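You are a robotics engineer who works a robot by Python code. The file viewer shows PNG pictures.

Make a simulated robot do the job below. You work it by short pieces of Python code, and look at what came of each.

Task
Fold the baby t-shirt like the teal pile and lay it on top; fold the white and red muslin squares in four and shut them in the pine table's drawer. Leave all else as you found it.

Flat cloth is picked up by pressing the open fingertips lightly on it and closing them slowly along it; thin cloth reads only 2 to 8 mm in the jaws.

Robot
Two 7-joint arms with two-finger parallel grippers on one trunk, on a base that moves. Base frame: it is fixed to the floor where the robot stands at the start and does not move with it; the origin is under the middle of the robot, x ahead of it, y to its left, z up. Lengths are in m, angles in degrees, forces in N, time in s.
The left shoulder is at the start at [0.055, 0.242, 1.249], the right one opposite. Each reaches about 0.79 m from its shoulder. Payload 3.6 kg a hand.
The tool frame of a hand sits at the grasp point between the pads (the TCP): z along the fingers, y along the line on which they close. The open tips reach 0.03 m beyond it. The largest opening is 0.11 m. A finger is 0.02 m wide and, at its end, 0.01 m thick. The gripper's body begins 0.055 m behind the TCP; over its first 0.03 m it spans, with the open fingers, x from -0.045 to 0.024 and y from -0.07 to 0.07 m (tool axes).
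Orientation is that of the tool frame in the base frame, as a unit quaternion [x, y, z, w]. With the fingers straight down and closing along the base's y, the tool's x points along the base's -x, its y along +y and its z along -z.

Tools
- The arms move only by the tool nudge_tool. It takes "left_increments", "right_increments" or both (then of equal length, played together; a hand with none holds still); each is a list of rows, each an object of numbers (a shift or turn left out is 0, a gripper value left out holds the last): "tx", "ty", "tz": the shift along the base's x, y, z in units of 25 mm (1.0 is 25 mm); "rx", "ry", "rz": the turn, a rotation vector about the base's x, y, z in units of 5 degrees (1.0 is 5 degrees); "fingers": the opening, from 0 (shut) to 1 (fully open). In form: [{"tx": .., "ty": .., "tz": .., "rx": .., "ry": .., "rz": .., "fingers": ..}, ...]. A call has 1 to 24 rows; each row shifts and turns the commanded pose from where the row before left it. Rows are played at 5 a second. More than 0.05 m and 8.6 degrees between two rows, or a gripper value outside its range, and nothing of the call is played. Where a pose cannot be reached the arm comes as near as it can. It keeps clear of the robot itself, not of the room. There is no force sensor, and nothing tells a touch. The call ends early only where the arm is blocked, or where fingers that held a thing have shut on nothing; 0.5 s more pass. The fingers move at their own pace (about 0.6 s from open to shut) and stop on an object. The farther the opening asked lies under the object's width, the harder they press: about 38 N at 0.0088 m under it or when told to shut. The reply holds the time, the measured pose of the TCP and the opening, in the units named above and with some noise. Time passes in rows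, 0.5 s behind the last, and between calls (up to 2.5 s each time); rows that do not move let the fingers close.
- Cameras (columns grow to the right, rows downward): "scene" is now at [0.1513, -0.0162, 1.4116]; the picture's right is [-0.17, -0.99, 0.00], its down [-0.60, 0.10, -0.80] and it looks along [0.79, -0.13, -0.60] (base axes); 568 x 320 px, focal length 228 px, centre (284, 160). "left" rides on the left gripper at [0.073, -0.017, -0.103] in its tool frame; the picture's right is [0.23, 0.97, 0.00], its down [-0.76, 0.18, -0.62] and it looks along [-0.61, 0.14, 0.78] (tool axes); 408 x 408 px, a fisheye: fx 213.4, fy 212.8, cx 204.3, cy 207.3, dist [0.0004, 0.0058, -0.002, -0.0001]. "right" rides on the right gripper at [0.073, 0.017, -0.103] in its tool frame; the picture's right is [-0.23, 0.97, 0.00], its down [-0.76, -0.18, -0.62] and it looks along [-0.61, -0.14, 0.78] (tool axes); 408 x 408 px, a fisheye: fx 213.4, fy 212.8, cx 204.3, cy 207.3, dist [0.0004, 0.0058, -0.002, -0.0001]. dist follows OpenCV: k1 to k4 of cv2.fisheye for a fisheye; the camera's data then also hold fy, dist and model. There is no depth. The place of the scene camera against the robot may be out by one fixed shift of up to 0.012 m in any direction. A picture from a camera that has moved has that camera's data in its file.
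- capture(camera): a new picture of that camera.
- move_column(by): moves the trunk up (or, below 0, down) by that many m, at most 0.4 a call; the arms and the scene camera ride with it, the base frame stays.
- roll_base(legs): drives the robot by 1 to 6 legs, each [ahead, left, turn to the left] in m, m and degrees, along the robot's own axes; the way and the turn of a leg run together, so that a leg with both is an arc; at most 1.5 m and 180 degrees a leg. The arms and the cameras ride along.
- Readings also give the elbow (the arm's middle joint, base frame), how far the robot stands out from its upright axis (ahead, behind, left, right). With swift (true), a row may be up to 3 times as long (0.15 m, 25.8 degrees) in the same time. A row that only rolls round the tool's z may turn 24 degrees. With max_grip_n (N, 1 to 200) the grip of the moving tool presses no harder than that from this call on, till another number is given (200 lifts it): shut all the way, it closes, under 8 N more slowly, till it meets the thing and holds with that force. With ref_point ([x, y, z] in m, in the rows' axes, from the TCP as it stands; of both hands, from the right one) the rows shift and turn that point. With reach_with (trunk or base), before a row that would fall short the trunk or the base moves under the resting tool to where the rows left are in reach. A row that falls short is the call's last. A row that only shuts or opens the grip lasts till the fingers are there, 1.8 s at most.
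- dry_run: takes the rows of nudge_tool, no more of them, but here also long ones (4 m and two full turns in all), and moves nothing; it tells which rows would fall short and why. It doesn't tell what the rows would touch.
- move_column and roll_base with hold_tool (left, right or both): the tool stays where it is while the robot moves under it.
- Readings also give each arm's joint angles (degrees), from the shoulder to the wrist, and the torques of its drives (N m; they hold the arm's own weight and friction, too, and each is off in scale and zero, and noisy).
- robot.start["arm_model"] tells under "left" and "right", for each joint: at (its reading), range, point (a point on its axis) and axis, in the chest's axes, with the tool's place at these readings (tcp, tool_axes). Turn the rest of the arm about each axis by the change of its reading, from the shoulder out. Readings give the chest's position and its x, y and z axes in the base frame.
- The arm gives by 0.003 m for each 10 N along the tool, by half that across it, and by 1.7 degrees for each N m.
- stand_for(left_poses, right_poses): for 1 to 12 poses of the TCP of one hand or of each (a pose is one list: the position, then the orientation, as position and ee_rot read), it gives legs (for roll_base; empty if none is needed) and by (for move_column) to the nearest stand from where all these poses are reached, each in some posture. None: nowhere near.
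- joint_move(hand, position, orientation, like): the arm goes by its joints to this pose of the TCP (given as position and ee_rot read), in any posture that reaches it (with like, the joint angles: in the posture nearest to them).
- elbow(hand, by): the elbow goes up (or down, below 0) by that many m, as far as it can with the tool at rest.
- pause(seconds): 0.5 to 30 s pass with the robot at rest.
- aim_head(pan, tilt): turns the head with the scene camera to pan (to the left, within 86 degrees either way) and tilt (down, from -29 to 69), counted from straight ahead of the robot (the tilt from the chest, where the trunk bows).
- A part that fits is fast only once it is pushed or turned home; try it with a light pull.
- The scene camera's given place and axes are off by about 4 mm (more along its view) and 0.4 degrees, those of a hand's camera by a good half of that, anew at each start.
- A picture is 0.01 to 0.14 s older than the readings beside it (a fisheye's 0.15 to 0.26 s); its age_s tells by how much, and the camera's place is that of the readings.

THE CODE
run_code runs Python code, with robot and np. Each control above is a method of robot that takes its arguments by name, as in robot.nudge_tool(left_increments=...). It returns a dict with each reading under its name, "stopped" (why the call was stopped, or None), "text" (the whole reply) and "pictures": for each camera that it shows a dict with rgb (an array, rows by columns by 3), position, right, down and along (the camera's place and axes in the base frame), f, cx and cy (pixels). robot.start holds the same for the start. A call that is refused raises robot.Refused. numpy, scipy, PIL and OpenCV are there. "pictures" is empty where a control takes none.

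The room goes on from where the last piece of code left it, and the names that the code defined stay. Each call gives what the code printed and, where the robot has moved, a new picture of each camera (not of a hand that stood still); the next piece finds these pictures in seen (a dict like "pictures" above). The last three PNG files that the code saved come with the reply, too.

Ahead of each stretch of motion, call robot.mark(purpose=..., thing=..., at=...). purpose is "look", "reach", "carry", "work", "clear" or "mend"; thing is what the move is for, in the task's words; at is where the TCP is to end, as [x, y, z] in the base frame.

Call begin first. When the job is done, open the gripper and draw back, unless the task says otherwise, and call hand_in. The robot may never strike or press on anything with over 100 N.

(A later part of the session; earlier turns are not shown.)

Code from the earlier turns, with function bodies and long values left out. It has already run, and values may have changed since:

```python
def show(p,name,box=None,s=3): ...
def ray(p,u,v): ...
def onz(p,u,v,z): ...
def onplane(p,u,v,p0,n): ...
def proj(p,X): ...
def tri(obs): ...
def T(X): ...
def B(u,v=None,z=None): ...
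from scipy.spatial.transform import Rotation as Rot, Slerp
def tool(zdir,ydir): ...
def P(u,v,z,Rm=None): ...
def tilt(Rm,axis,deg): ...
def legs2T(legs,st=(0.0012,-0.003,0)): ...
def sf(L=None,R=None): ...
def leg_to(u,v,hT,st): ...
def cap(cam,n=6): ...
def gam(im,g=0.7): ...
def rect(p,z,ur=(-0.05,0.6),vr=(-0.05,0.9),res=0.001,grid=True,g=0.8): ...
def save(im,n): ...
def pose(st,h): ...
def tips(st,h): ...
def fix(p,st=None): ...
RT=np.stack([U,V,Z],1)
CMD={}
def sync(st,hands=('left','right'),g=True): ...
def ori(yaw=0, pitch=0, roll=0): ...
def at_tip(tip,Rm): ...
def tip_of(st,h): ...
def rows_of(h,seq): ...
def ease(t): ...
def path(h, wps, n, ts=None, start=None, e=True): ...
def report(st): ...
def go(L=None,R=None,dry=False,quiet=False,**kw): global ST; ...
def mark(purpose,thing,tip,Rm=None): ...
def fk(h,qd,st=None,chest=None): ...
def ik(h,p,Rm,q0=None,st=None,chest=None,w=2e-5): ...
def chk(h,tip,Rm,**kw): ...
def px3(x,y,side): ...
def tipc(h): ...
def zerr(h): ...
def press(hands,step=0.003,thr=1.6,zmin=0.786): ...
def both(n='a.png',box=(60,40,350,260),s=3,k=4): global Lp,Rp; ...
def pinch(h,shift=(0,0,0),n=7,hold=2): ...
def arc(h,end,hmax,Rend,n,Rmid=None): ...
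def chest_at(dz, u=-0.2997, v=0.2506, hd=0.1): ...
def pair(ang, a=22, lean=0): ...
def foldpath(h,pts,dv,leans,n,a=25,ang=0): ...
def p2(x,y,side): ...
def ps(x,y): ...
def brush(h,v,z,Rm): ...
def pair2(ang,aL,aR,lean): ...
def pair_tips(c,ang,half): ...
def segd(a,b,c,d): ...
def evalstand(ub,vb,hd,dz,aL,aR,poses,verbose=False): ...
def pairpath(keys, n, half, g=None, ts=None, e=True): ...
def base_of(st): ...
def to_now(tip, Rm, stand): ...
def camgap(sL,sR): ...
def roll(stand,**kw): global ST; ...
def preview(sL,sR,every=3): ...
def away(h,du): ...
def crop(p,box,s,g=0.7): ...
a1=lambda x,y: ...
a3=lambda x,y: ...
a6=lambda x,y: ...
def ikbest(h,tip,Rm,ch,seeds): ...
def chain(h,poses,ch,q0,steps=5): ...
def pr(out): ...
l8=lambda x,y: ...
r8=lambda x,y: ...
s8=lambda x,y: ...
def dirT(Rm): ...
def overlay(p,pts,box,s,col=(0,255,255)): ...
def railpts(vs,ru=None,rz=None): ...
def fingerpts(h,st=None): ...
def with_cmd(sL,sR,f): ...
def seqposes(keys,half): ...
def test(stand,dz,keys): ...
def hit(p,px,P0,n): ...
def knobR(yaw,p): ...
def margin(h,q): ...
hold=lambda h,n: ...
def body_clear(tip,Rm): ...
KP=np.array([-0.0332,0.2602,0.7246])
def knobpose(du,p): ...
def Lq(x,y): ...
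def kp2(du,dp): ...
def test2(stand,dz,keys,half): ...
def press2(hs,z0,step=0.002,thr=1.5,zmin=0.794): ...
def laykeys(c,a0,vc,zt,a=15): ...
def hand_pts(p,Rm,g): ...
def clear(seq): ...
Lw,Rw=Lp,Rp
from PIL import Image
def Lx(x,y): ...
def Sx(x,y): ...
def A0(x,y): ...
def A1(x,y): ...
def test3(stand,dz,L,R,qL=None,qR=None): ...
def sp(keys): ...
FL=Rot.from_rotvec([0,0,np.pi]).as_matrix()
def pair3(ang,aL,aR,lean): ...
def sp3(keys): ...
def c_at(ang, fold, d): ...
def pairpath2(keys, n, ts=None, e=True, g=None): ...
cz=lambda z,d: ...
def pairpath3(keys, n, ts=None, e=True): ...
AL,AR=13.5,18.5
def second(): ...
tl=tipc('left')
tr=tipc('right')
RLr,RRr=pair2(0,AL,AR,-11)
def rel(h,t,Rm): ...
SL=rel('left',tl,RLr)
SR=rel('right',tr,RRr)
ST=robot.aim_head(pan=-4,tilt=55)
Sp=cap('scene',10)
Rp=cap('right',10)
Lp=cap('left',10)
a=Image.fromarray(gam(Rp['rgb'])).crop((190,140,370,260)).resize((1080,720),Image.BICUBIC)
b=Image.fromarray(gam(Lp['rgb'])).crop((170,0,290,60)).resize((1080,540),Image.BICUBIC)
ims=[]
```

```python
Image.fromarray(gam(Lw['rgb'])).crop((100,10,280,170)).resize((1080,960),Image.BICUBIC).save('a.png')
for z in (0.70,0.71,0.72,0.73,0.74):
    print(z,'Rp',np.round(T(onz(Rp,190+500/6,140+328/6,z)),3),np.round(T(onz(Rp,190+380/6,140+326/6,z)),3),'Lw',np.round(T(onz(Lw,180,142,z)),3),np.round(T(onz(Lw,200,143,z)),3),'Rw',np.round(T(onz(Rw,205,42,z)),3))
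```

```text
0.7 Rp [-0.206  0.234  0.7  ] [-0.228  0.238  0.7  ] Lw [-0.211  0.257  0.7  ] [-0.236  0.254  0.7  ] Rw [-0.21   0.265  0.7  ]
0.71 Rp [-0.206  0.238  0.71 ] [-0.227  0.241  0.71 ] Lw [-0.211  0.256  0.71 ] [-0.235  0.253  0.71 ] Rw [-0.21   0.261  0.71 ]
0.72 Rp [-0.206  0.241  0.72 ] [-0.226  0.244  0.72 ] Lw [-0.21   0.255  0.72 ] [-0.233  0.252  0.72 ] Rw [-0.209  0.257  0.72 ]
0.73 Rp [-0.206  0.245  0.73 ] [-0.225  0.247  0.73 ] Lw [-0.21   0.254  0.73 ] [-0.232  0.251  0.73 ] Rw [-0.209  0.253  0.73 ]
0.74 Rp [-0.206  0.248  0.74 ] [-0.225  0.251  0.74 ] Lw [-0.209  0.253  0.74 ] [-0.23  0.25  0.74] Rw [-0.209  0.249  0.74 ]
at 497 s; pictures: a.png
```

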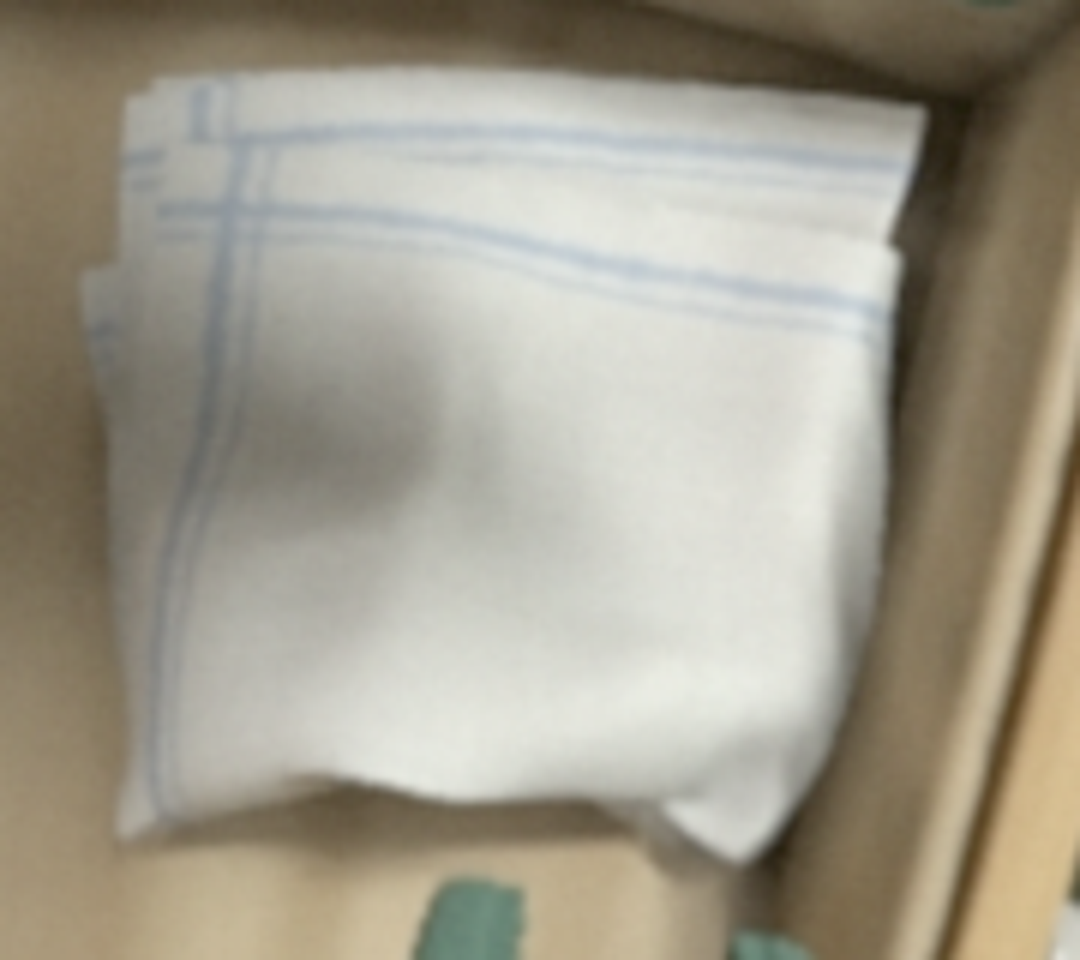

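```python
sync(ST,g=False)
RLs,RRs=pair2(0,13.5,15,-3)
pl_=np.array([-0.186,0.380,0.694]); pr_=np.array([-0.207,0.236,0.697])
SL=path('left',[((-0.20,0.386,0.765),RLs,0.03),(pl_+[0,0,0.025],RLs,0.0),(pl_,RLs,0.0)],12)
SR=path('right',[((-0.215,0.245,0.778),RRs,0.25),(pr_+[0,0,0.04],RRs,0.3),(pr_,RRs,0.3)],12)
print(clear(SL),clear(SR),camgap(SL,SR)); go(SL,SR,dry=True)
```

```text
{'frontpanel': (0.031, 0), 'frontwall': (0.035, 0), 'lwall': (0.012, 11), 'floor': (0.003, 11)} {'frontpanel': (0.018, 11), 'frontwall': (0.022, 11), 'floor': (0.005, 11)} [0.06 0.06 0.07 0.07 0.07 0.07 0.07 0.07 0.07 0.07 0.07 0.07]
dry: every row is in reach | max step [(16, np.float64(1.8)), (18, np.float64(2.2))]
at 497 s; pictures: scene
```

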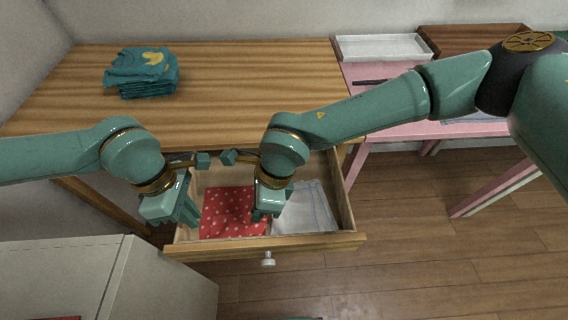

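```python
mark('work','muslin squares',pr_,RRs)
go(SL,SR)
print(zerr('left'),zerr('right'))
both('a.png',box=(40,0,370,250),s=2,k=6)
```

```text
left tip [-0.1861  0.3797  0.6951] err [-0.1187 -0.2597  1.0689] ang 0.2 gap 0.0 elbow [-0.3037  0.6665  1.0191]
    q [77.1, 39.0, -99.4, 100.1, -124.0, 69.2, -45.6] tau [12.36, 1.81, 4.87, 2.06, 0.11, -0.12, -0.03]
right tip [-0.207   0.2354  0.6971] err [ 0.0921 -0.5318  0.1619] ang 0.4 gap 0.031 elbow [-0.2377 -0.0567  1.0722]
    q [93.3, 16.6, -122.3, 96.8, -110.9, 49.6, -19.7] tau [12.7, 0.54, 6.32, 0.21, 0.15, -0.14, -0.26]
t 500.6 chest [-0.5576  0.2501  1.1347] stopped: None
1.0688803635179323 0.16193824456567363
at 501 s; pictures: scene, right, left, a.png
```

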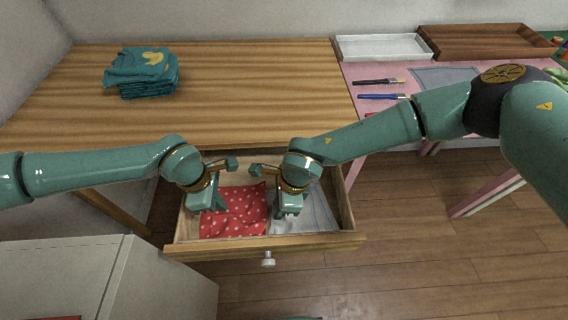

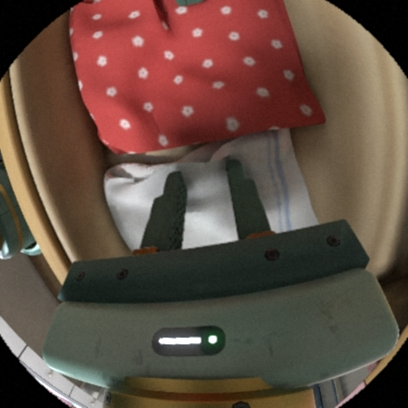

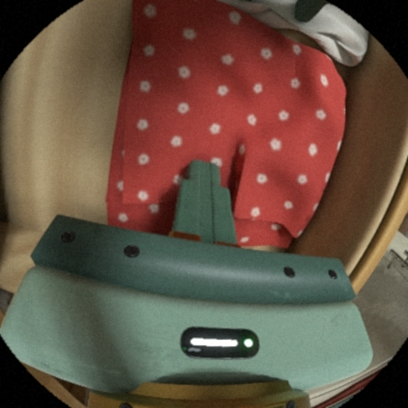

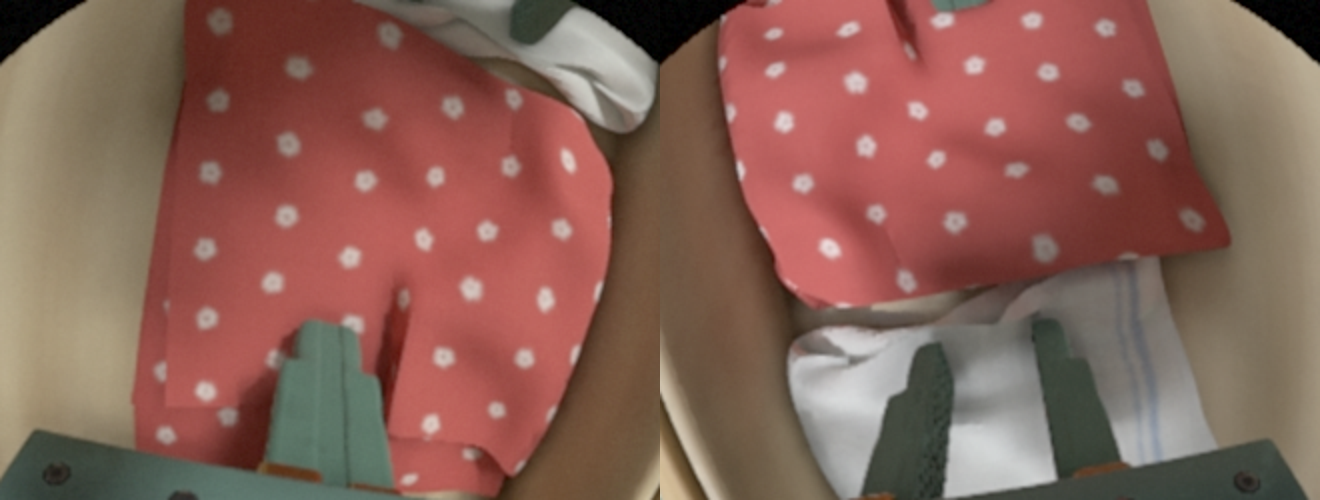

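```python
tl=tipc('left'); tr=tipc('right')
SL=path('left',[(tl+[0.003,0,-0.001],None,None),(tl+[0.021,0.001,-0.001],None,None)],6,e=False)
SR=path('right',[(tr+[0,0,-0.003],None,None)],2); SR+=[SR[-1]]*4
SL+=path('left',[(tl+[0.022,0.001,0.02],None,None),(tl+[0.015,0.005,0.09],None,None)],8,start=SL[-1])
SR+=path('right',[(tr+[0,0,0.03],None,None),(tr+[-0.01,-0.02,0.095],None,None)],8,start=SR[-1])
print(clear(SL),clear(SR),camgap(SL,SR)); go(SL,SR,dry=True)
go(SL,SR)
both('a.png',box=(40,0,370,250),s=2,k=6); Sp=cap('scene',8)
Image.fromarray(gam(Sp['rgb'])).crop((170,150,370,270)).resize((1200,720),Image.BICUBIC).save('s.png')
```

```text
{'frontwall': (0.038, 0), 'lwall': (0.011, 5), 'floor': (0.002, 0)} {'frontpanel': (0.017, 0), 'frontwall': (0.02, 5), 'floor': (0.002, 1)} [0.07 0.07 0.07 0.08 0.08 0.08 0.08 0.08 0.08 0.08 0.09 0.09 0.1  0.1 ]
dry: every row is in reach | max step [(15, np.float64(0.0)), (17, np.float64(0.0))]
left tip [-0.1713  0.3851  0.7847] err [-0.1649  0.184   0.6689] ang 0.4 gap 0.0 elbow [-0.2985  0.6817  1.0671]
    q [87.2, 42.6, -96.4, 106.9, -118.5, 79.0, -48.1] tau [14.33, 1.58, 6.49, 1.48, 0.05, -0.05, 0.07]
right tip [-0.2172  0.2156  0.7918] err [-0.2349 -0.3699 -0.1381] ang 0.2 gap 0.0336 elbow [-0.2434 -0.0963  1.1371]
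    q [105.3, 24.3, -118.8, 111.8, -108.0, 56.8, -18.4] tau [13.75, 1.15, 6.58, -0.03, 0.1, -0.1, -0.12]
t 504.0 chest [-0.5571  0.2502  1.1346] stopped: None
at 504 s; pictures: scene, right, left, a.png, s.png
```

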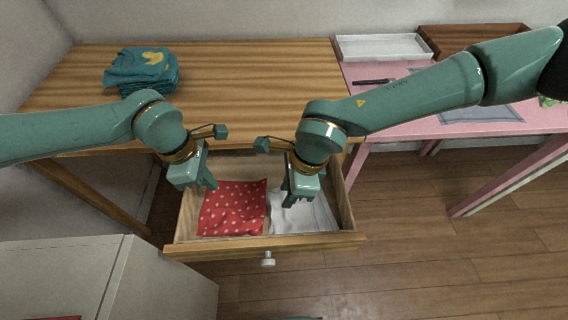

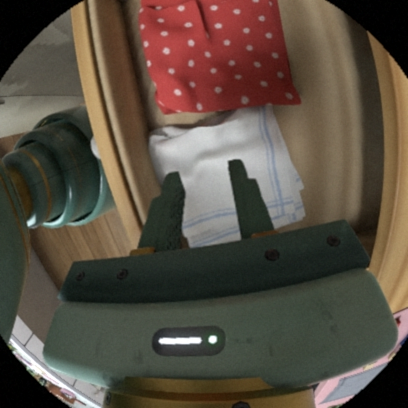

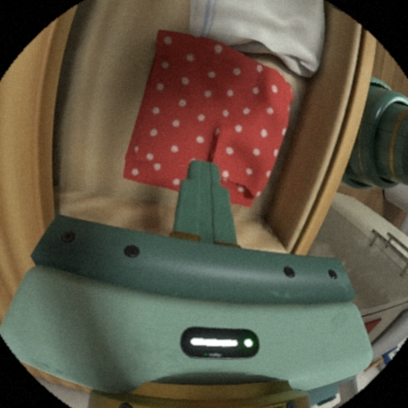

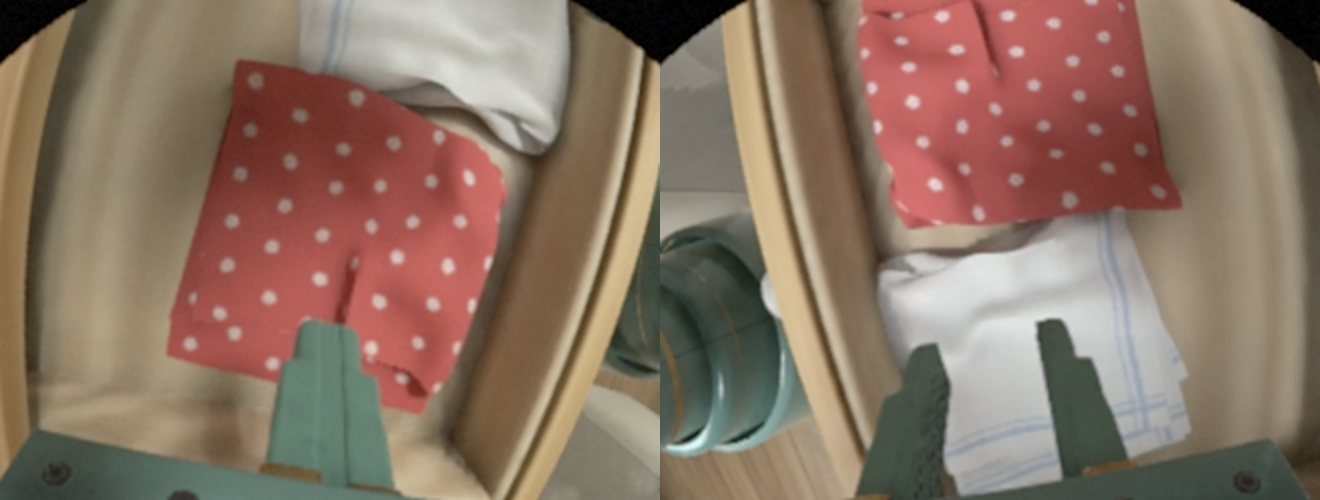

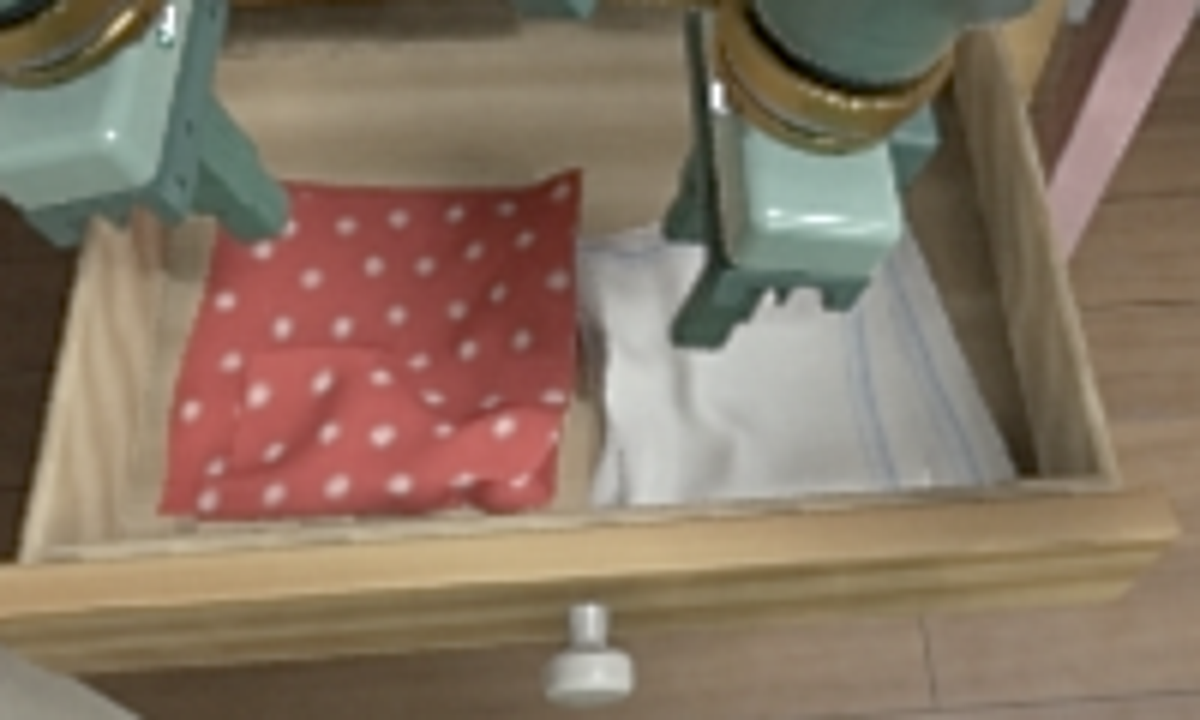

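```python
def Lc(x,y): return (Lp,40+x/2,y/2)
def Rc(x,y): return (Rp,40+(x-660)/2,y/2)
for n,l,r in [('red corner dot',(256,80),(1157,191)),('red side',(357,97),(1069,200)),('red near-right',(469,178),(935,184)),('red side2',(439,136),(979,213)),('red mid',(336,187),(1044,126)),('red pleat',(379,301),(957,49)),('red fold',(447,266),(913,102)),('red flat',(285,206),(1073,62)),('white corner',(538,153),(882,262)),('white edge',(430,82),(1020,252))]:
    X,e=tri([Lc(*l),Rc(*r)]); print(n,np.round(T(X),3),np.round(e,1))
save(np.hstack([np.array(rect(p,0.695,(-0.30,-0.05),(0.05,0.48),0.0005)) for p in (Lp,Rp)]),'b.png')
```

```text
red corner dot [-0.115  0.266  0.681] [1. 1.]
red side [-0.17   0.267  0.694] [0.3 0.3]
red near-right [-0.241  0.293  0.695] [0.5 0.4]
red side2 [-0.222  0.271  0.682] [0.2 0.2]
red mid [-0.173  0.318  0.671] [0.2 0.2]
red pleat [-0.211  0.379  0.683] [0.8 0.8]
red fold [-0.243  0.347  0.694] [0.8 0.8]
red flat [-0.15   0.339  0.716] [3.5 3.4]
white corner [-0.287  0.257  0.687] [0.1 0.1]
white edge [-0.205  0.244  0.695] [1.4 1.4]
at 504 s; pictures: b.png
```

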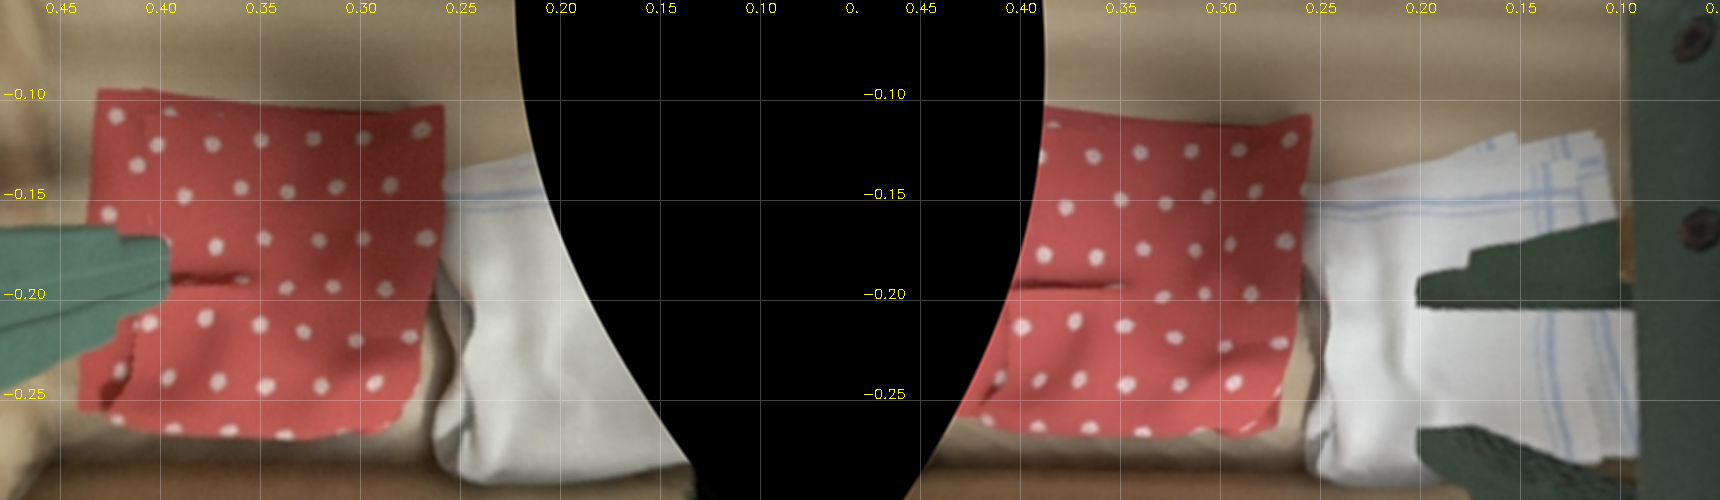

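```python
sync(ST,g=False)
def pushR(p): return ori(0,p)@FL      # fingers ahead by p, camera on the far/upper side
print(np.round(RT.T@pushR(30),2))
def pushpose(face,p,z=0.722,v=0.212): return (np.array([face-0.0102*np.cos(np.radians(p)),v,z]),pushR(p),0.0)
SL=path('left',[((-0.175,0.40,0.86),None,0.3),((-0.19,0.46,0.96),pair2(0,10,10,10)[0],0.6)],18)
mid=Slerp([0,1],Rot.from_matrix([CMD['right'][1],pushR(6)]))
SR=path('right',[((-0.255,0.205,0.815),mid(0.35).as_matrix(),0.1),((-0.315,0.207,0.805),mid(0.75).as_matrix(),0.0),((-0.336,0.211,0.765),mid(0.97).as_matrix(),0.0),pushpose(-0.316,8)],18,ts=[0.3,0.62,0.85,1])
print(clear(SL),clear(SR),camgap(SL,SR)); go(SL,SR,dry=True)
```

```text
[[ 0.87  0.    0.5 ]
 [ 0.   -1.    0.  ]
 [ 0.5   0.   -0.87]]
{} {'frontpanel': (0.008, 17), 'frontwall': (0.026, 17)} [0.11 0.11 0.12 0.12 0.13 0.14 0.15 0.17 0.18 0.2  0.22 0.24 0.26 0.28 0.29 0.31 0.32 0.33]
dry: every row is in reach | max step [(14, np.float64(1.7)), (16, np.float64(8.2))]
at 504 s; pictures: scene
```

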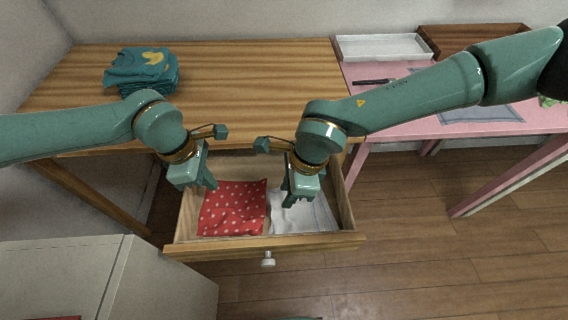

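```python
mark('reach',"pine table's drawer",pushpose(-0.316,8)[0],pushR(8))
go(SL,SR)
SRp=path('right',[pushpose(-0.30,11),pushpose(-0.20,29),pushpose(-0.10,45),pushpose(-0.04,52),pushpose(-0.018,53)],24,ts=[0.07,0.38,0.68,0.88,1])
print({k:v for k,v in clear(SRp).items() if k=='top'}); go(None,SRp,dry=True)
Sp=cap('scene',8)
Image.fromarray(gam(Sp['rgb'])).crop((150,130,400,310)).resize((1250,900),Image.BICUBIC).save('s.png')
```

```text
left tip [-0.1893  0.4599  0.9598] err [ 0.5644 -0.1643 -0.1954] ang 0.3 gap 0.0656 elbow [-0.3657  0.7516  1.1551]
    q [109.0, 61.3, -89.8, 128.6, -117.5, 95.9, -52.0] tau [11.11, -0.64, 5.37, -1.18, -0.08, -0.2, -0.02]
right tip [-0.3256  0.2123  0.7217] err [ 0.6196  0.1801 -0.308 ] ang 0.4 gap 0.0 elbow [-0.2401 -0.0327  1.0441]
    q [87.8, 12.2, -120.2, 124.0, -154.6, 90.4, 95.6] tau [10.82, -0.26, 5.89, 1.77, -0.12, 0.1, -0.18]
t 507.9 chest [-0.5576  0.2502  1.1352] stopped: None
{'top': (0.016, 23)}
dry: right hand would fall short: row 14, 15, 17, 19 (row 14: joint 3, 5 at its end (1 is at the shoulder); short by 0.008 m and 2.0 degrees; another posture of the arm reaches the last pose; with reach_with the robot looks for a place from which the rows are in reach) | max step [(18, np.float64(3.1))]
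at 508 s; pictures: scene, right, left, s.png
```

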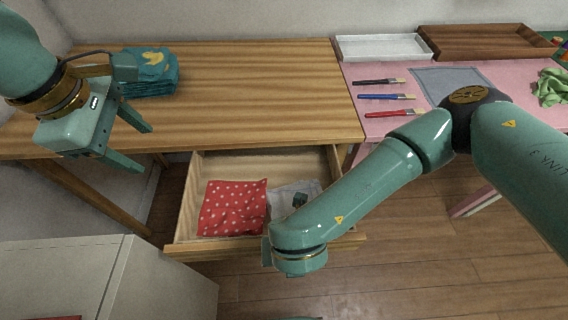

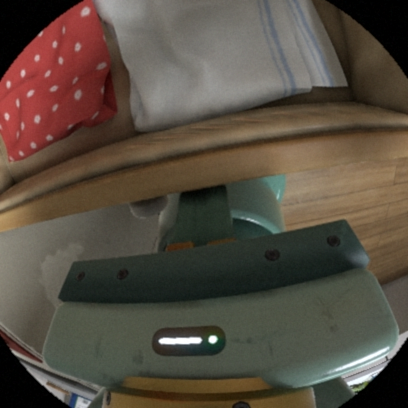

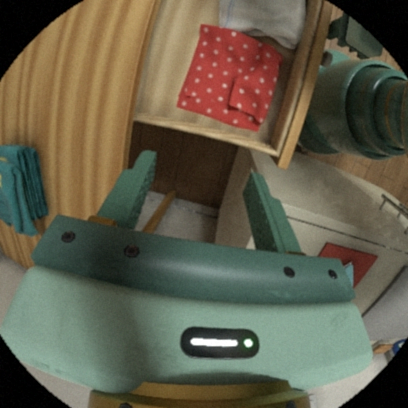

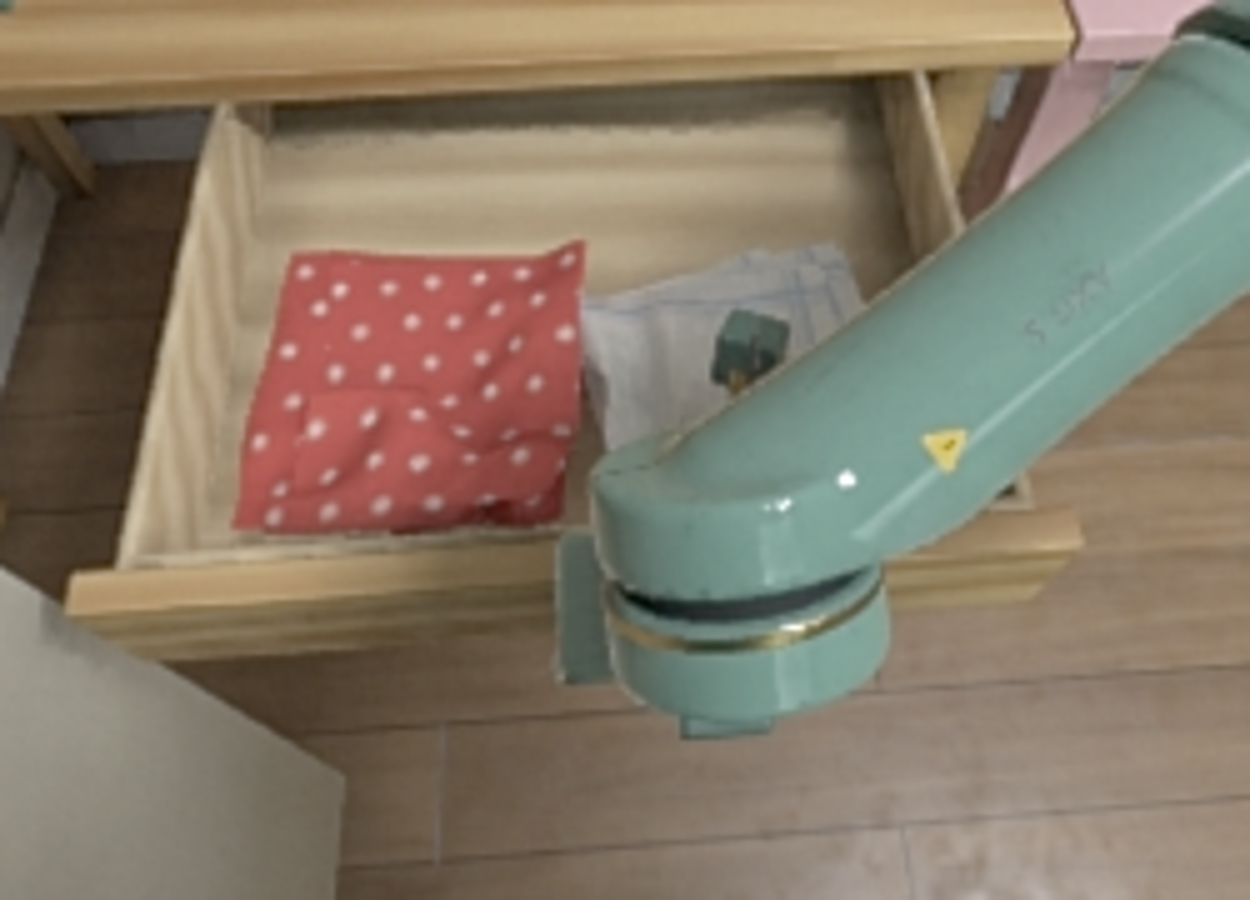

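```python
def pushpose2(face,p,yaw,z=0.722,v=0.212):
    Rm=ori(yaw,p)@FL
    P=hand_pts(at_tip(np.array([0,v,z]),Rm),Rm,0.0); P=P[P[:,2]<0.771]
    return (np.array([face-P[:,0].max(),v,z]),Rm,0.0)
res={}
for name,K in {'a':[(-0.30,10,2),(-0.20,22,12),(-0.10,38,20),(-0.04,47,22),(-0.018,50,22)],
               'b':[(-0.30,10,0),(-0.20,18,0),(-0.10,32,0),(-0.04,43,0),(-0.018,47,0)],
               'c':[(-0.30,10,3),(-0.20,22,18),(-0.10,38,30),(-0.04,49,32),(-0.018,52,32)]}.items():
    s=path('right',[pushpose2(*k) for k in K],24,ts=[0.07,0.38,0.68,0.88,1]); res[name]=s
    print(name,{k:v for k,v in clear(s).items() if k=='top'}); go(None,s,dry=True)
```

```text
a {'top': (0.002, 23)}
dry: right hand would fall short: row 14, 15, 17, 19, 20, 22 (row 14: joint 3, 5 at its end (1 is at the shoulder); short by 0.008 m and 2.0 degrees; another posture of the arm reaches the last pose; with reach_with the robot looks for a place from which the rows are in reach) | max step [(18, np.float64(3.3))]
b {'top': (0.011, 23)}
dry: every row is in reach | max step [(18, np.float64(2.7))]
c {'top': (0.0, 20)}
dry: right hand would fall short: row 13, 14, 15, 16, 17, 18, 19, 20, 21 (row 13: joint 5 at its end (1 is at the shoulder); short by 0.013 m and 3.0 degrees; another posture of the arm reaches the last pose; with reach_with the robot looks for a place from which the rows are in reach) | max step [(18, np.float64(3.7))]
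at 508 s; pictures: scene
```

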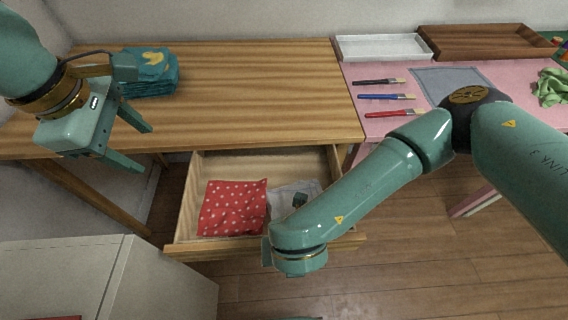

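```python
zz=0.704
for name,K in {'d':[(-0.31,10,0),(-0.20,18,0),(-0.10,32,0),(-0.04,44,0),(-0.016,49,0)],
               'e':[(-0.31,10,0),(-0.20,18,0),(-0.10,32,0),(-0.04,44,0),(-0.004,51,0)]}.items():
    s=path('right',[pushpose2(*k,z=zz) for k in K],24,ts=[0.07,0.38,0.68,0.88,1]); res[name]=s
    print(name,{k:v for k,v in clear(s).items() if k=='top'},clear(s[:4])); go(None,s,dry=True)
print(np.round([ (p+RT.T@R[:,2]*0.03) for p,R,g in res['d']],3))
```

```text
d {'top': (0.025, 23)} {'frontpanel': (0.0, 3), 'frontwall': (0.014, 3), 'floor': (0.022, 3)}
dry: right hand would fall short: row 22 (row 22: joint 3, 5 at its end (1 is at the shoulder); short by 0.005 m and 2.0 degrees; another posture of the arm reaches the last pose; with reach_with the robot looks for a place from which the rows are in reach) | max step [(21, np.float64(3.0))]
e {'top': (0.015, 23)} {'frontpanel': (0.0, 3), 'frontwall': (0.014, 3), 'floor': (0.022, 3)}
dry: right hand would fall short: row 21, 23 (row 21: joint 3, 5 at its end (1 is at the shoulder); short by 0.006 m and 2.0 degrees; another posture of the arm reaches the last pose; with reach_with the robot looks for a place from which the rows are in reach) | max step [(21, np.float64(3.0))]
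[[-0.325  0.212  0.716]
 [-0.323  0.212  0.708]
 [-0.32   0.212  0.704]
 [-0.313  0.212  0.704]
 [-0.303  0.212  0.704]
 [-0.288  0.212  0.704]
 [-0.269  0.212  0.704]
 [-0.247  0.212  0.704]
 [-0.226  0.212  0.704]
 [-0.206  0.212  0.704]
 [-0.187  0.212  0.704]
 [-0.168  0.212  0.704]
 [-0.15   0.212  0.704]
 [-0.131  0.212  0.704]
 [-0.114  0.212  0.704]
 [-0.097  0.212  0.704]
 [-0.081  0.212  0.704]
 [-0.066  0.212  0.704]
 [-0.054  0.212  0.704]
 [-0.044  0.212  0.704]
 [-0.036  0.212  0.704]
 [-0.03   0.212  0.704]
 [-0.026  0.212  0.704]
 [-0.023  0.212  0.704]]
at 508 s; pictures: scene
```

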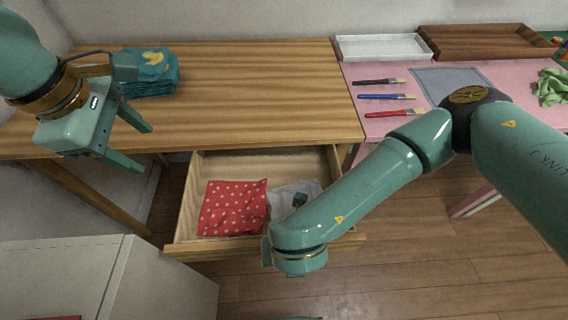

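```python
zz=0.70
for name,K in {'f':[(-0.31,10,0),(-0.20,18,0),(-0.10,31,0),(-0.04,41,0),(-0.014,45,0)],
               'g':[(-0.31,10,0),(-0.20,18,0),(-0.10,31,0),(-0.04,41,0),(-0.002,46,0)]}.items():
    s=path('right',[pushpose2(*k,z=zz) for k in K],24,ts=[0.08,0.38,0.68,0.88,1]); res[name]=s
    print(name,{k:v for k,v in clear(s).items() if k=='top'}); go(None,s,dry=True)
```

```text
f {'top': (0.018, 23)}
dry: every row is in reach | max step [(22, np.float64(2.5))]
g {'top': (0.007, 23)}
dry: every row is in reach | max step [(22, np.float64(2.5))]
at 508 s; pictures: scene
```

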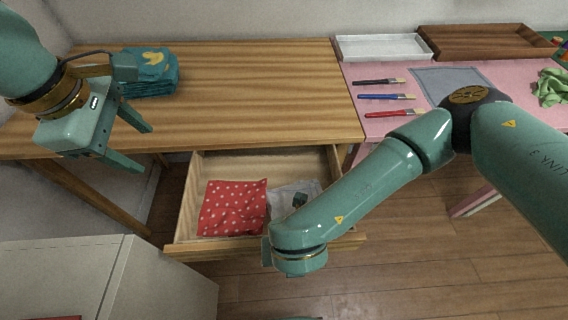

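```python
mark('work',"pine table's drawer",pushpose2(-0.012,45,0,z=zz)[0],pushR(45))
go(None,res['f'])
Sp=cap('scene',8); Rp=cap('right',6); Lp=cap('left',6)
Image.fromarray(gam(Sp['rgb'])).crop((150,100,400,260)).resize((1250,800),Image.BICUBIC).save('s.png')
```

```text
left tip [-0.1901  0.4596  0.9601] err [-0.2834 -0.5264  0.1046] ang 0.3 gap 0.0656 elbow [-0.3657  0.7516  1.1551]
    q [108.9, 61.2, -89.9, 128.5, -117.6, 95.9, -52.0] tau [10.81, 0.09, 5.65, -0.73, -0.13, -0.21, 0.01]
right tip [-0.0272  0.2116  0.6985] err [-5.853  -0.4448 -1.3132] ang 0.7 gap 0.0 elbow [-0.2309  0.039   1.083 ]
    q [96.6, -2.3, -142.6, 80.6, -163.9, 60.5, 113.3] tau [20.73, 1.24, 5.85, -6.66, -2.02, 0.45, -0.16]
t 513.3 chest [-0.559   0.2499  1.1354] stopped: None
at 513 s; pictures: scene, right, s.png
```

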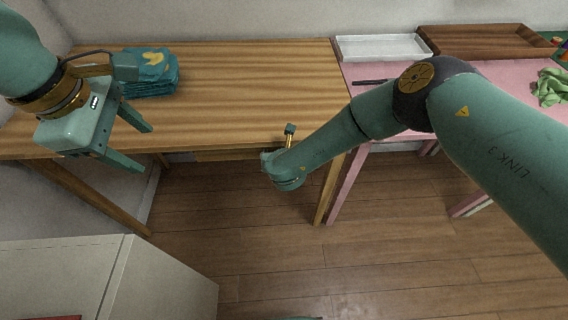

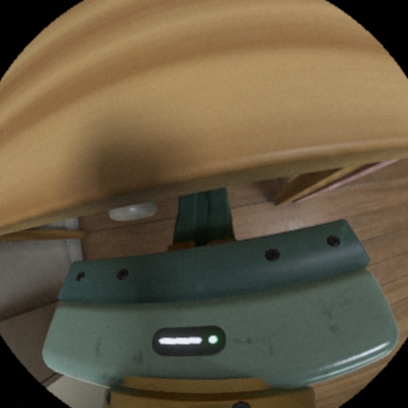

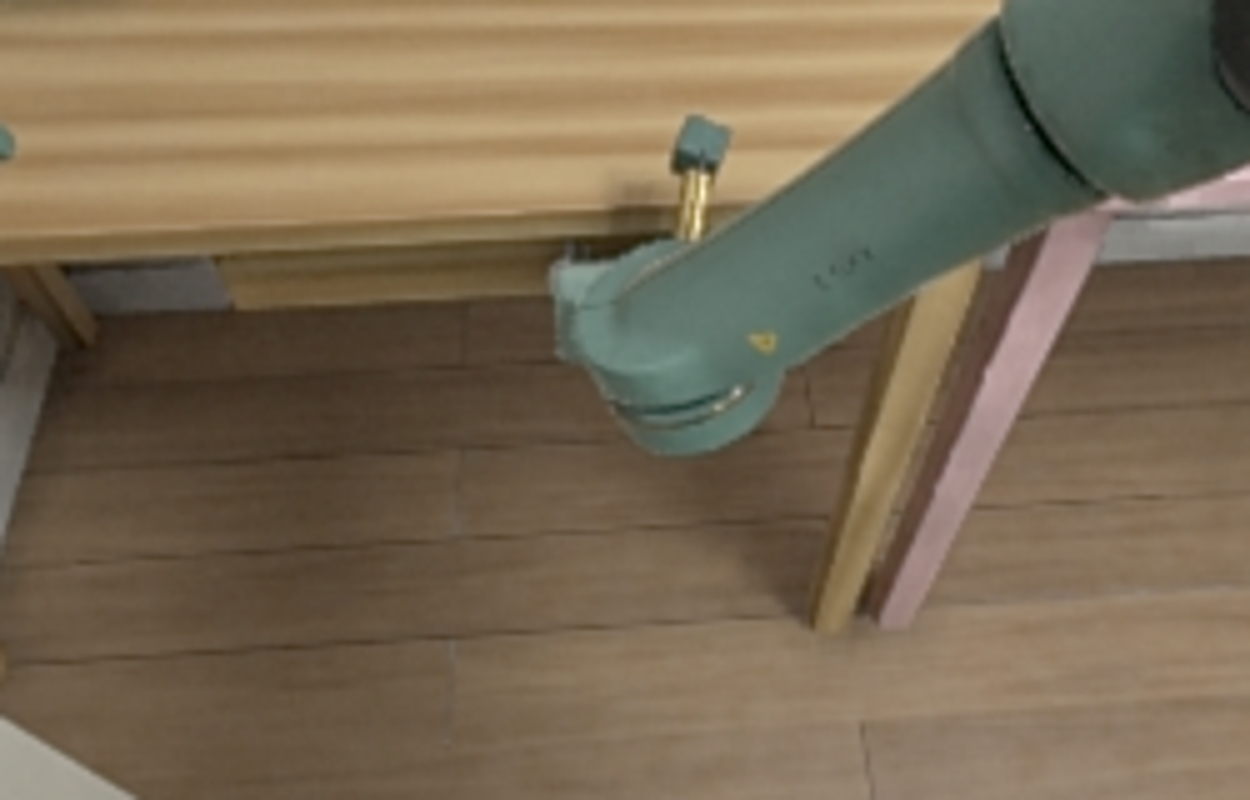

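```python
def meas(h):
    p,Rm=pose(ST,h)[:2]; return T(ST[h+'_position'])+RT.T@Rm[:,2]*0.03
prev=meas('right'); print(prev,tipc('right'))
for step in (0.007,0.004,0.004):
    s=path('right',[(tipc('right')+[step,0,0],None,None)],2); go(None,s,dry=True)
    go(None,s,quiet=True); m=meas('right'); print(np.round(m,4),np.round(tipc('right'),4),'moved',round((m[0]-prev[0])*1000,1),ST['right_joint torques'],ST['right_joint angles'],ST['stopped'])
    if (m[0]-prev[0])<step*0.45 or tipc('right')[0]-m[0]>0.0095 or ST['stopped']: break
    prev=m
```

```text
[-0.0272  0.2116  0.6985] [-0.0211  0.212   0.7   ]
dry: every row is in reach | max step [(4, np.float64(0.0))]
[-0.0273  0.2116  0.6986] [-0.0141  0.212   0.7   ] moved -0.1 [25.41, 4.16, 6.59, -12.12, -3.29, 0.66, -0.28] [96.5, -2.2, -142.2, 80.1, -162.8, 59.8, 112.5] None
at 514 s; pictures: scene
```

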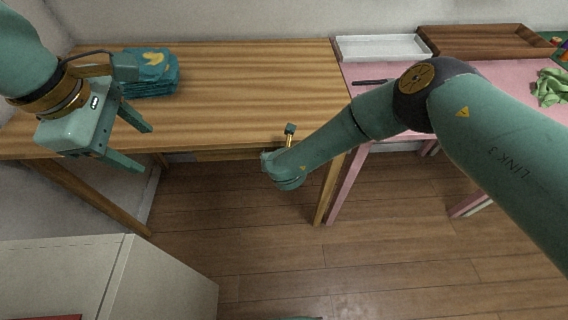

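```python
Ra=cap('right',8)
SR=path('right',[((-0.06,0.212,0.702),pushR(42),0.1),((-0.15,0.20,0.74),pushR(36),0.5)],9)
print({k:v for k,v in clear(SR).items() if k=='top'}); go(None,SR,dry=True)
mark('clear',"pine table's drawer",(-0.15,0.20,0.74),pushR(36))
go(None,SR)
Rp=cap('right',8); Sp=cap('scene',8); Lp=cap('left',8)
a=Image.fromarray(gam(Ra['rgb'],0.6) if False else gam(Ra['rgb'])).crop((80,160,260,260)).resize((1080,600),Image.BICUBIC)
b=Image.fromarray(gam(Rp['rgb'])).crop((80,20,260,140)).resize((1080,720),Image.BICUBIC)
save(np.vstack([np.array(a),np.array(b)]),'a.png')
Image.fromarray(gam(Sp['rgb'])).crop((170,120,370,200)).resize((1400,560),Image.BICUBIC).save('s.png')
```

```text
{'top': (0.019, 0)}
dry: every row is in reach | max step [(20, np.float64(1.3))]
left tip [-0.1897  0.46    0.9599] err [ 0.1345 -0.0413 -0.0954] ang 0.3 gap 0.0656 elbow [-0.3657  0.7516  1.1551]
    q [108.8, 61.3, -89.9, 128.5, -117.6, 95.8, -52.0] tau [11.37, -0.22, 6.04, -0.6, -0.1, -0.25, -0.02]
right tip [-0.1496  0.1999  0.7404] err [ 0.3374 -0.266   0.3295] ang 0.4 gap 0.055 elbow [-0.2269  0.0267  1.1449]
    q [107.8, -0.1, -142.0, 111.5, -164.1, 74.1, 119.6] tau [12.44, 0.09, 4.71, -0.87, -0.21, 0.35, -0.22]
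t 516.1 chest [-0.5584  0.2503  1.1361] stopped: None
at 516 s; pictures: scene, right, a.png, s.png
```

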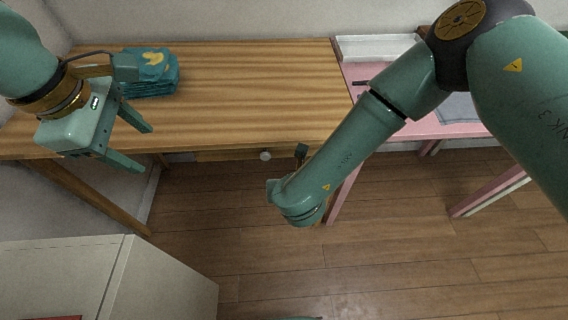

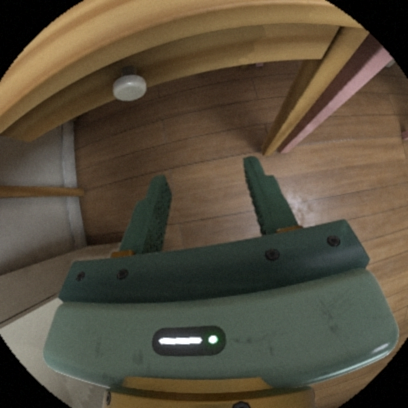

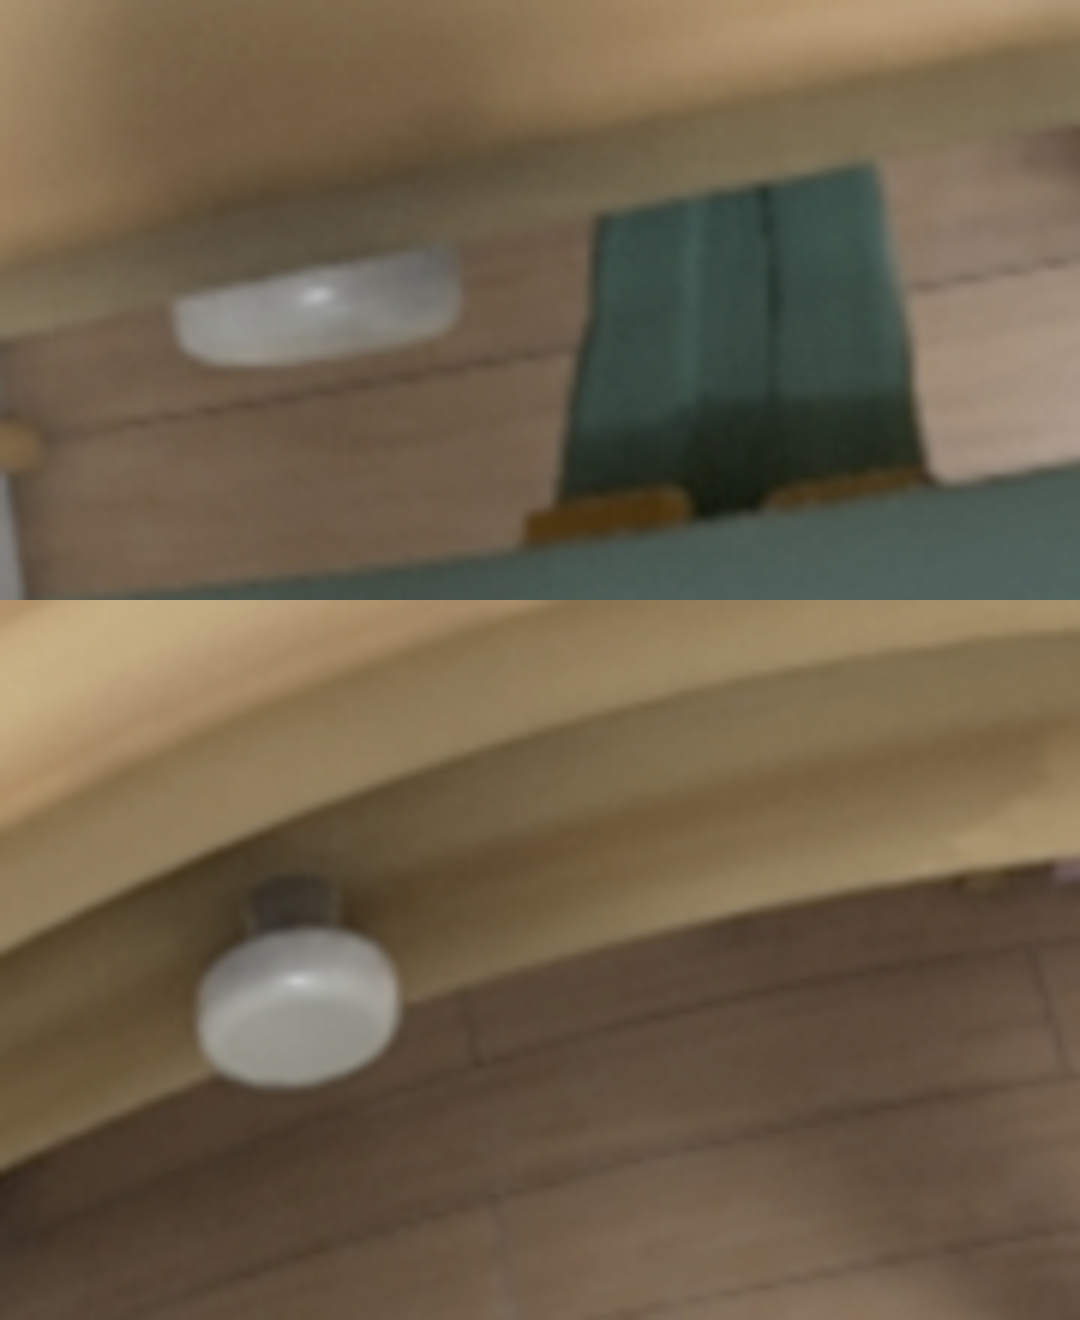

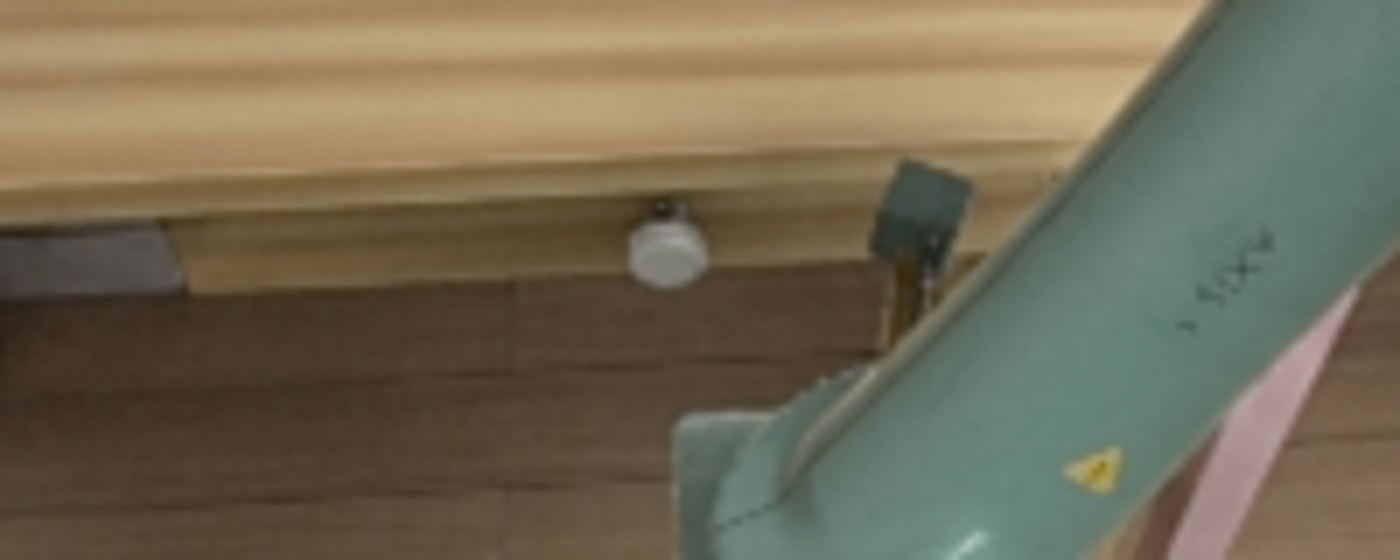

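```python
print('KP',KP)
print('Rp knob',np.round(T(onz(Rp,80+300/6,20+406/6,0.7246)),4),'edge',np.round(T(onz(Rp,80+300/6,20+215/6,0.777)),4),np.round(T(onz(Rp,80+700/6,20+80/6,0.777)),4),'panel bottom',np.round(T(onz(Rp,80+600/6,20+345/6,0.672)),4))
print('Ra knob front',np.round(T(onz(Ra,80+325/6,160+355/6,0.7246)),4),'edge',np.round(T(onz(Ra,80+320/6,160+272/6,0.777)),4), T(Ra['position']))
print('scene knob',np.round(T(onz(Sp,170+668/7,120+253/7,0.7246)),4),'edge low',np.round(T(onz(Sp,170+668/7,120+192/7,0.777)),4),'edge top',np.round(T(onz(Sp,170+668/7,120+157/7,0.7995)),4))
X,e=tri([(Rp,130,87.7),(Sp,170+668/7,120+253/7)]); print(np.round(T(X),4),e)
# pictures from before the drawer was opened
for k,v in list(globals().items()):
    if isinstance(v,dict) and 'rgb' in v and 'position' in v: print(k,np.round(T(v['position']),2),end=' | ')
print(list(robot.start['pictures'].keys()))
```

```text
KP [-0.0332  0.2602  0.7246]
Rp knob [-0.0484  0.2565  0.7246] edge [-0.0576  0.2316  0.777 ] [-0.0556  0.1829  0.777 ] panel bottom [-0.0189  0.2154  0.672 ]
Ra knob front [-0.0529  0.2579  0.7246] edge [-0.0538  0.2303  0.777 ] [-0.0665  0.1948  0.8458]
scene knob [-0.0502  0.2725  0.7246] edge low [-0.0592  0.2692  0.777 ] edge top [-0.0602  0.2678  0.7995]
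[-0.0194  0.2746  0.6837] [0.44739227218045047, 0.18215025716236538]
S0 [-0.28  0.23  1.19] | S1 [-0.84  0.04  1.41] | R0 [-0.63 -0.1   1.04] | L0 [-0.65  0.22  1.01] | S2 [-0.16  0.26  1.4 ] | S0f [-0.81 -0.04  1.41] | S1f [-0.84  0.03  1.41] | S2f [-0.15  0.25  1.4 ] | L3 [0.18 0.36 0.95] | R3 [-0.07  0.36  0.95] | S3 [-0.15  0.25  1.4 ] | Lp [-0.2   0.41  1.1 ] | Rp [-0.17  0.18  0.89] | S4 [-0.14  0.35  1.33] | L5 [0.02 0.28 0.98] | R5 [0.02 0.2  0.98] | S5 [-0.13  0.25  1.33] | S6 [-0.14  0.35  1.33] | S7 [-0.14  0.35  1.33] | S8 [-0.1   0.29  1.42] | L8 [0.21 0.35 1.49] | R8 [0.24 0.18 1.47] | S [-0.33  0.23  1.29] | p0 [-0.81 -0.03  1.41] | p [-0.33  0.24  1.29] | Rp0 [0.16 0.08 1.  ] | Sp [-0.45  0.24  1.27] | Ra [-0.07  0.19  0.85] | Lw [-0.2   0.23  0.97] | Rw [-0.2   0.16  0.97] | Lw2 [0.06 0.28 1.03] | Rw2 [0.07 0.2  1.03] | Sw [-0.38  0.15  1.19] | Lq0 [0.15 0.37 0.95] | Rq0 [0.17 0.27 0.95] | Lp0 [0.17 0.29 1.01] | S00 [-0.28  0.24  1.19] | Lr [-0.21  0.37  0.92] | Rr_ [-0.21  0.31  0.93] | ['scene', 'right', 'left']
at 516 s; pictures: none, as the robot has not moved
```

```python
import cv2
def proj(p,X):
    d=B(*X)-np.array(p['position']); c=np.array([d@p['right'],d@p['down'],d@p['along']])
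    if p['rgb'].shape[0]==408:
        r=np.hypot(c[0],c[1]); th_=np.arctan2(r,c[2]); return p['cx']+p['f']*th_*c[0]/r, p['cy']+p['f']*th_*c[1]/r
    return p['cx']+p['f']*c[0]/c[2], p['cy']+p['f']*c[1]/c[2]
ims=[]; OFF={}
for k in ['S1','S0f','R0','L0','Sp']:
    p=globals()[k]; x,y=proj(p,KP); x=int(x); y=int(y); OFF[k]=(x-25,y-20); print(k,x,y)
    ims.append(np.array(Image.fromarray(gam(p['rgb'])).crop((x-25,y-20,x+25,y+20)).resize((600,480),Image.BICUBIC)))
ims.append(np.zeros_like(ims[0]))
save(np.vstack([np.hstack(ims[:3]),np.hstack(ims[3:])]),'a.png')
```

```text
S1 381 185
S0f 221 176
R0 321 286
L0 135 297
Sp 269 151
at 516 s; pictures: a.png
```

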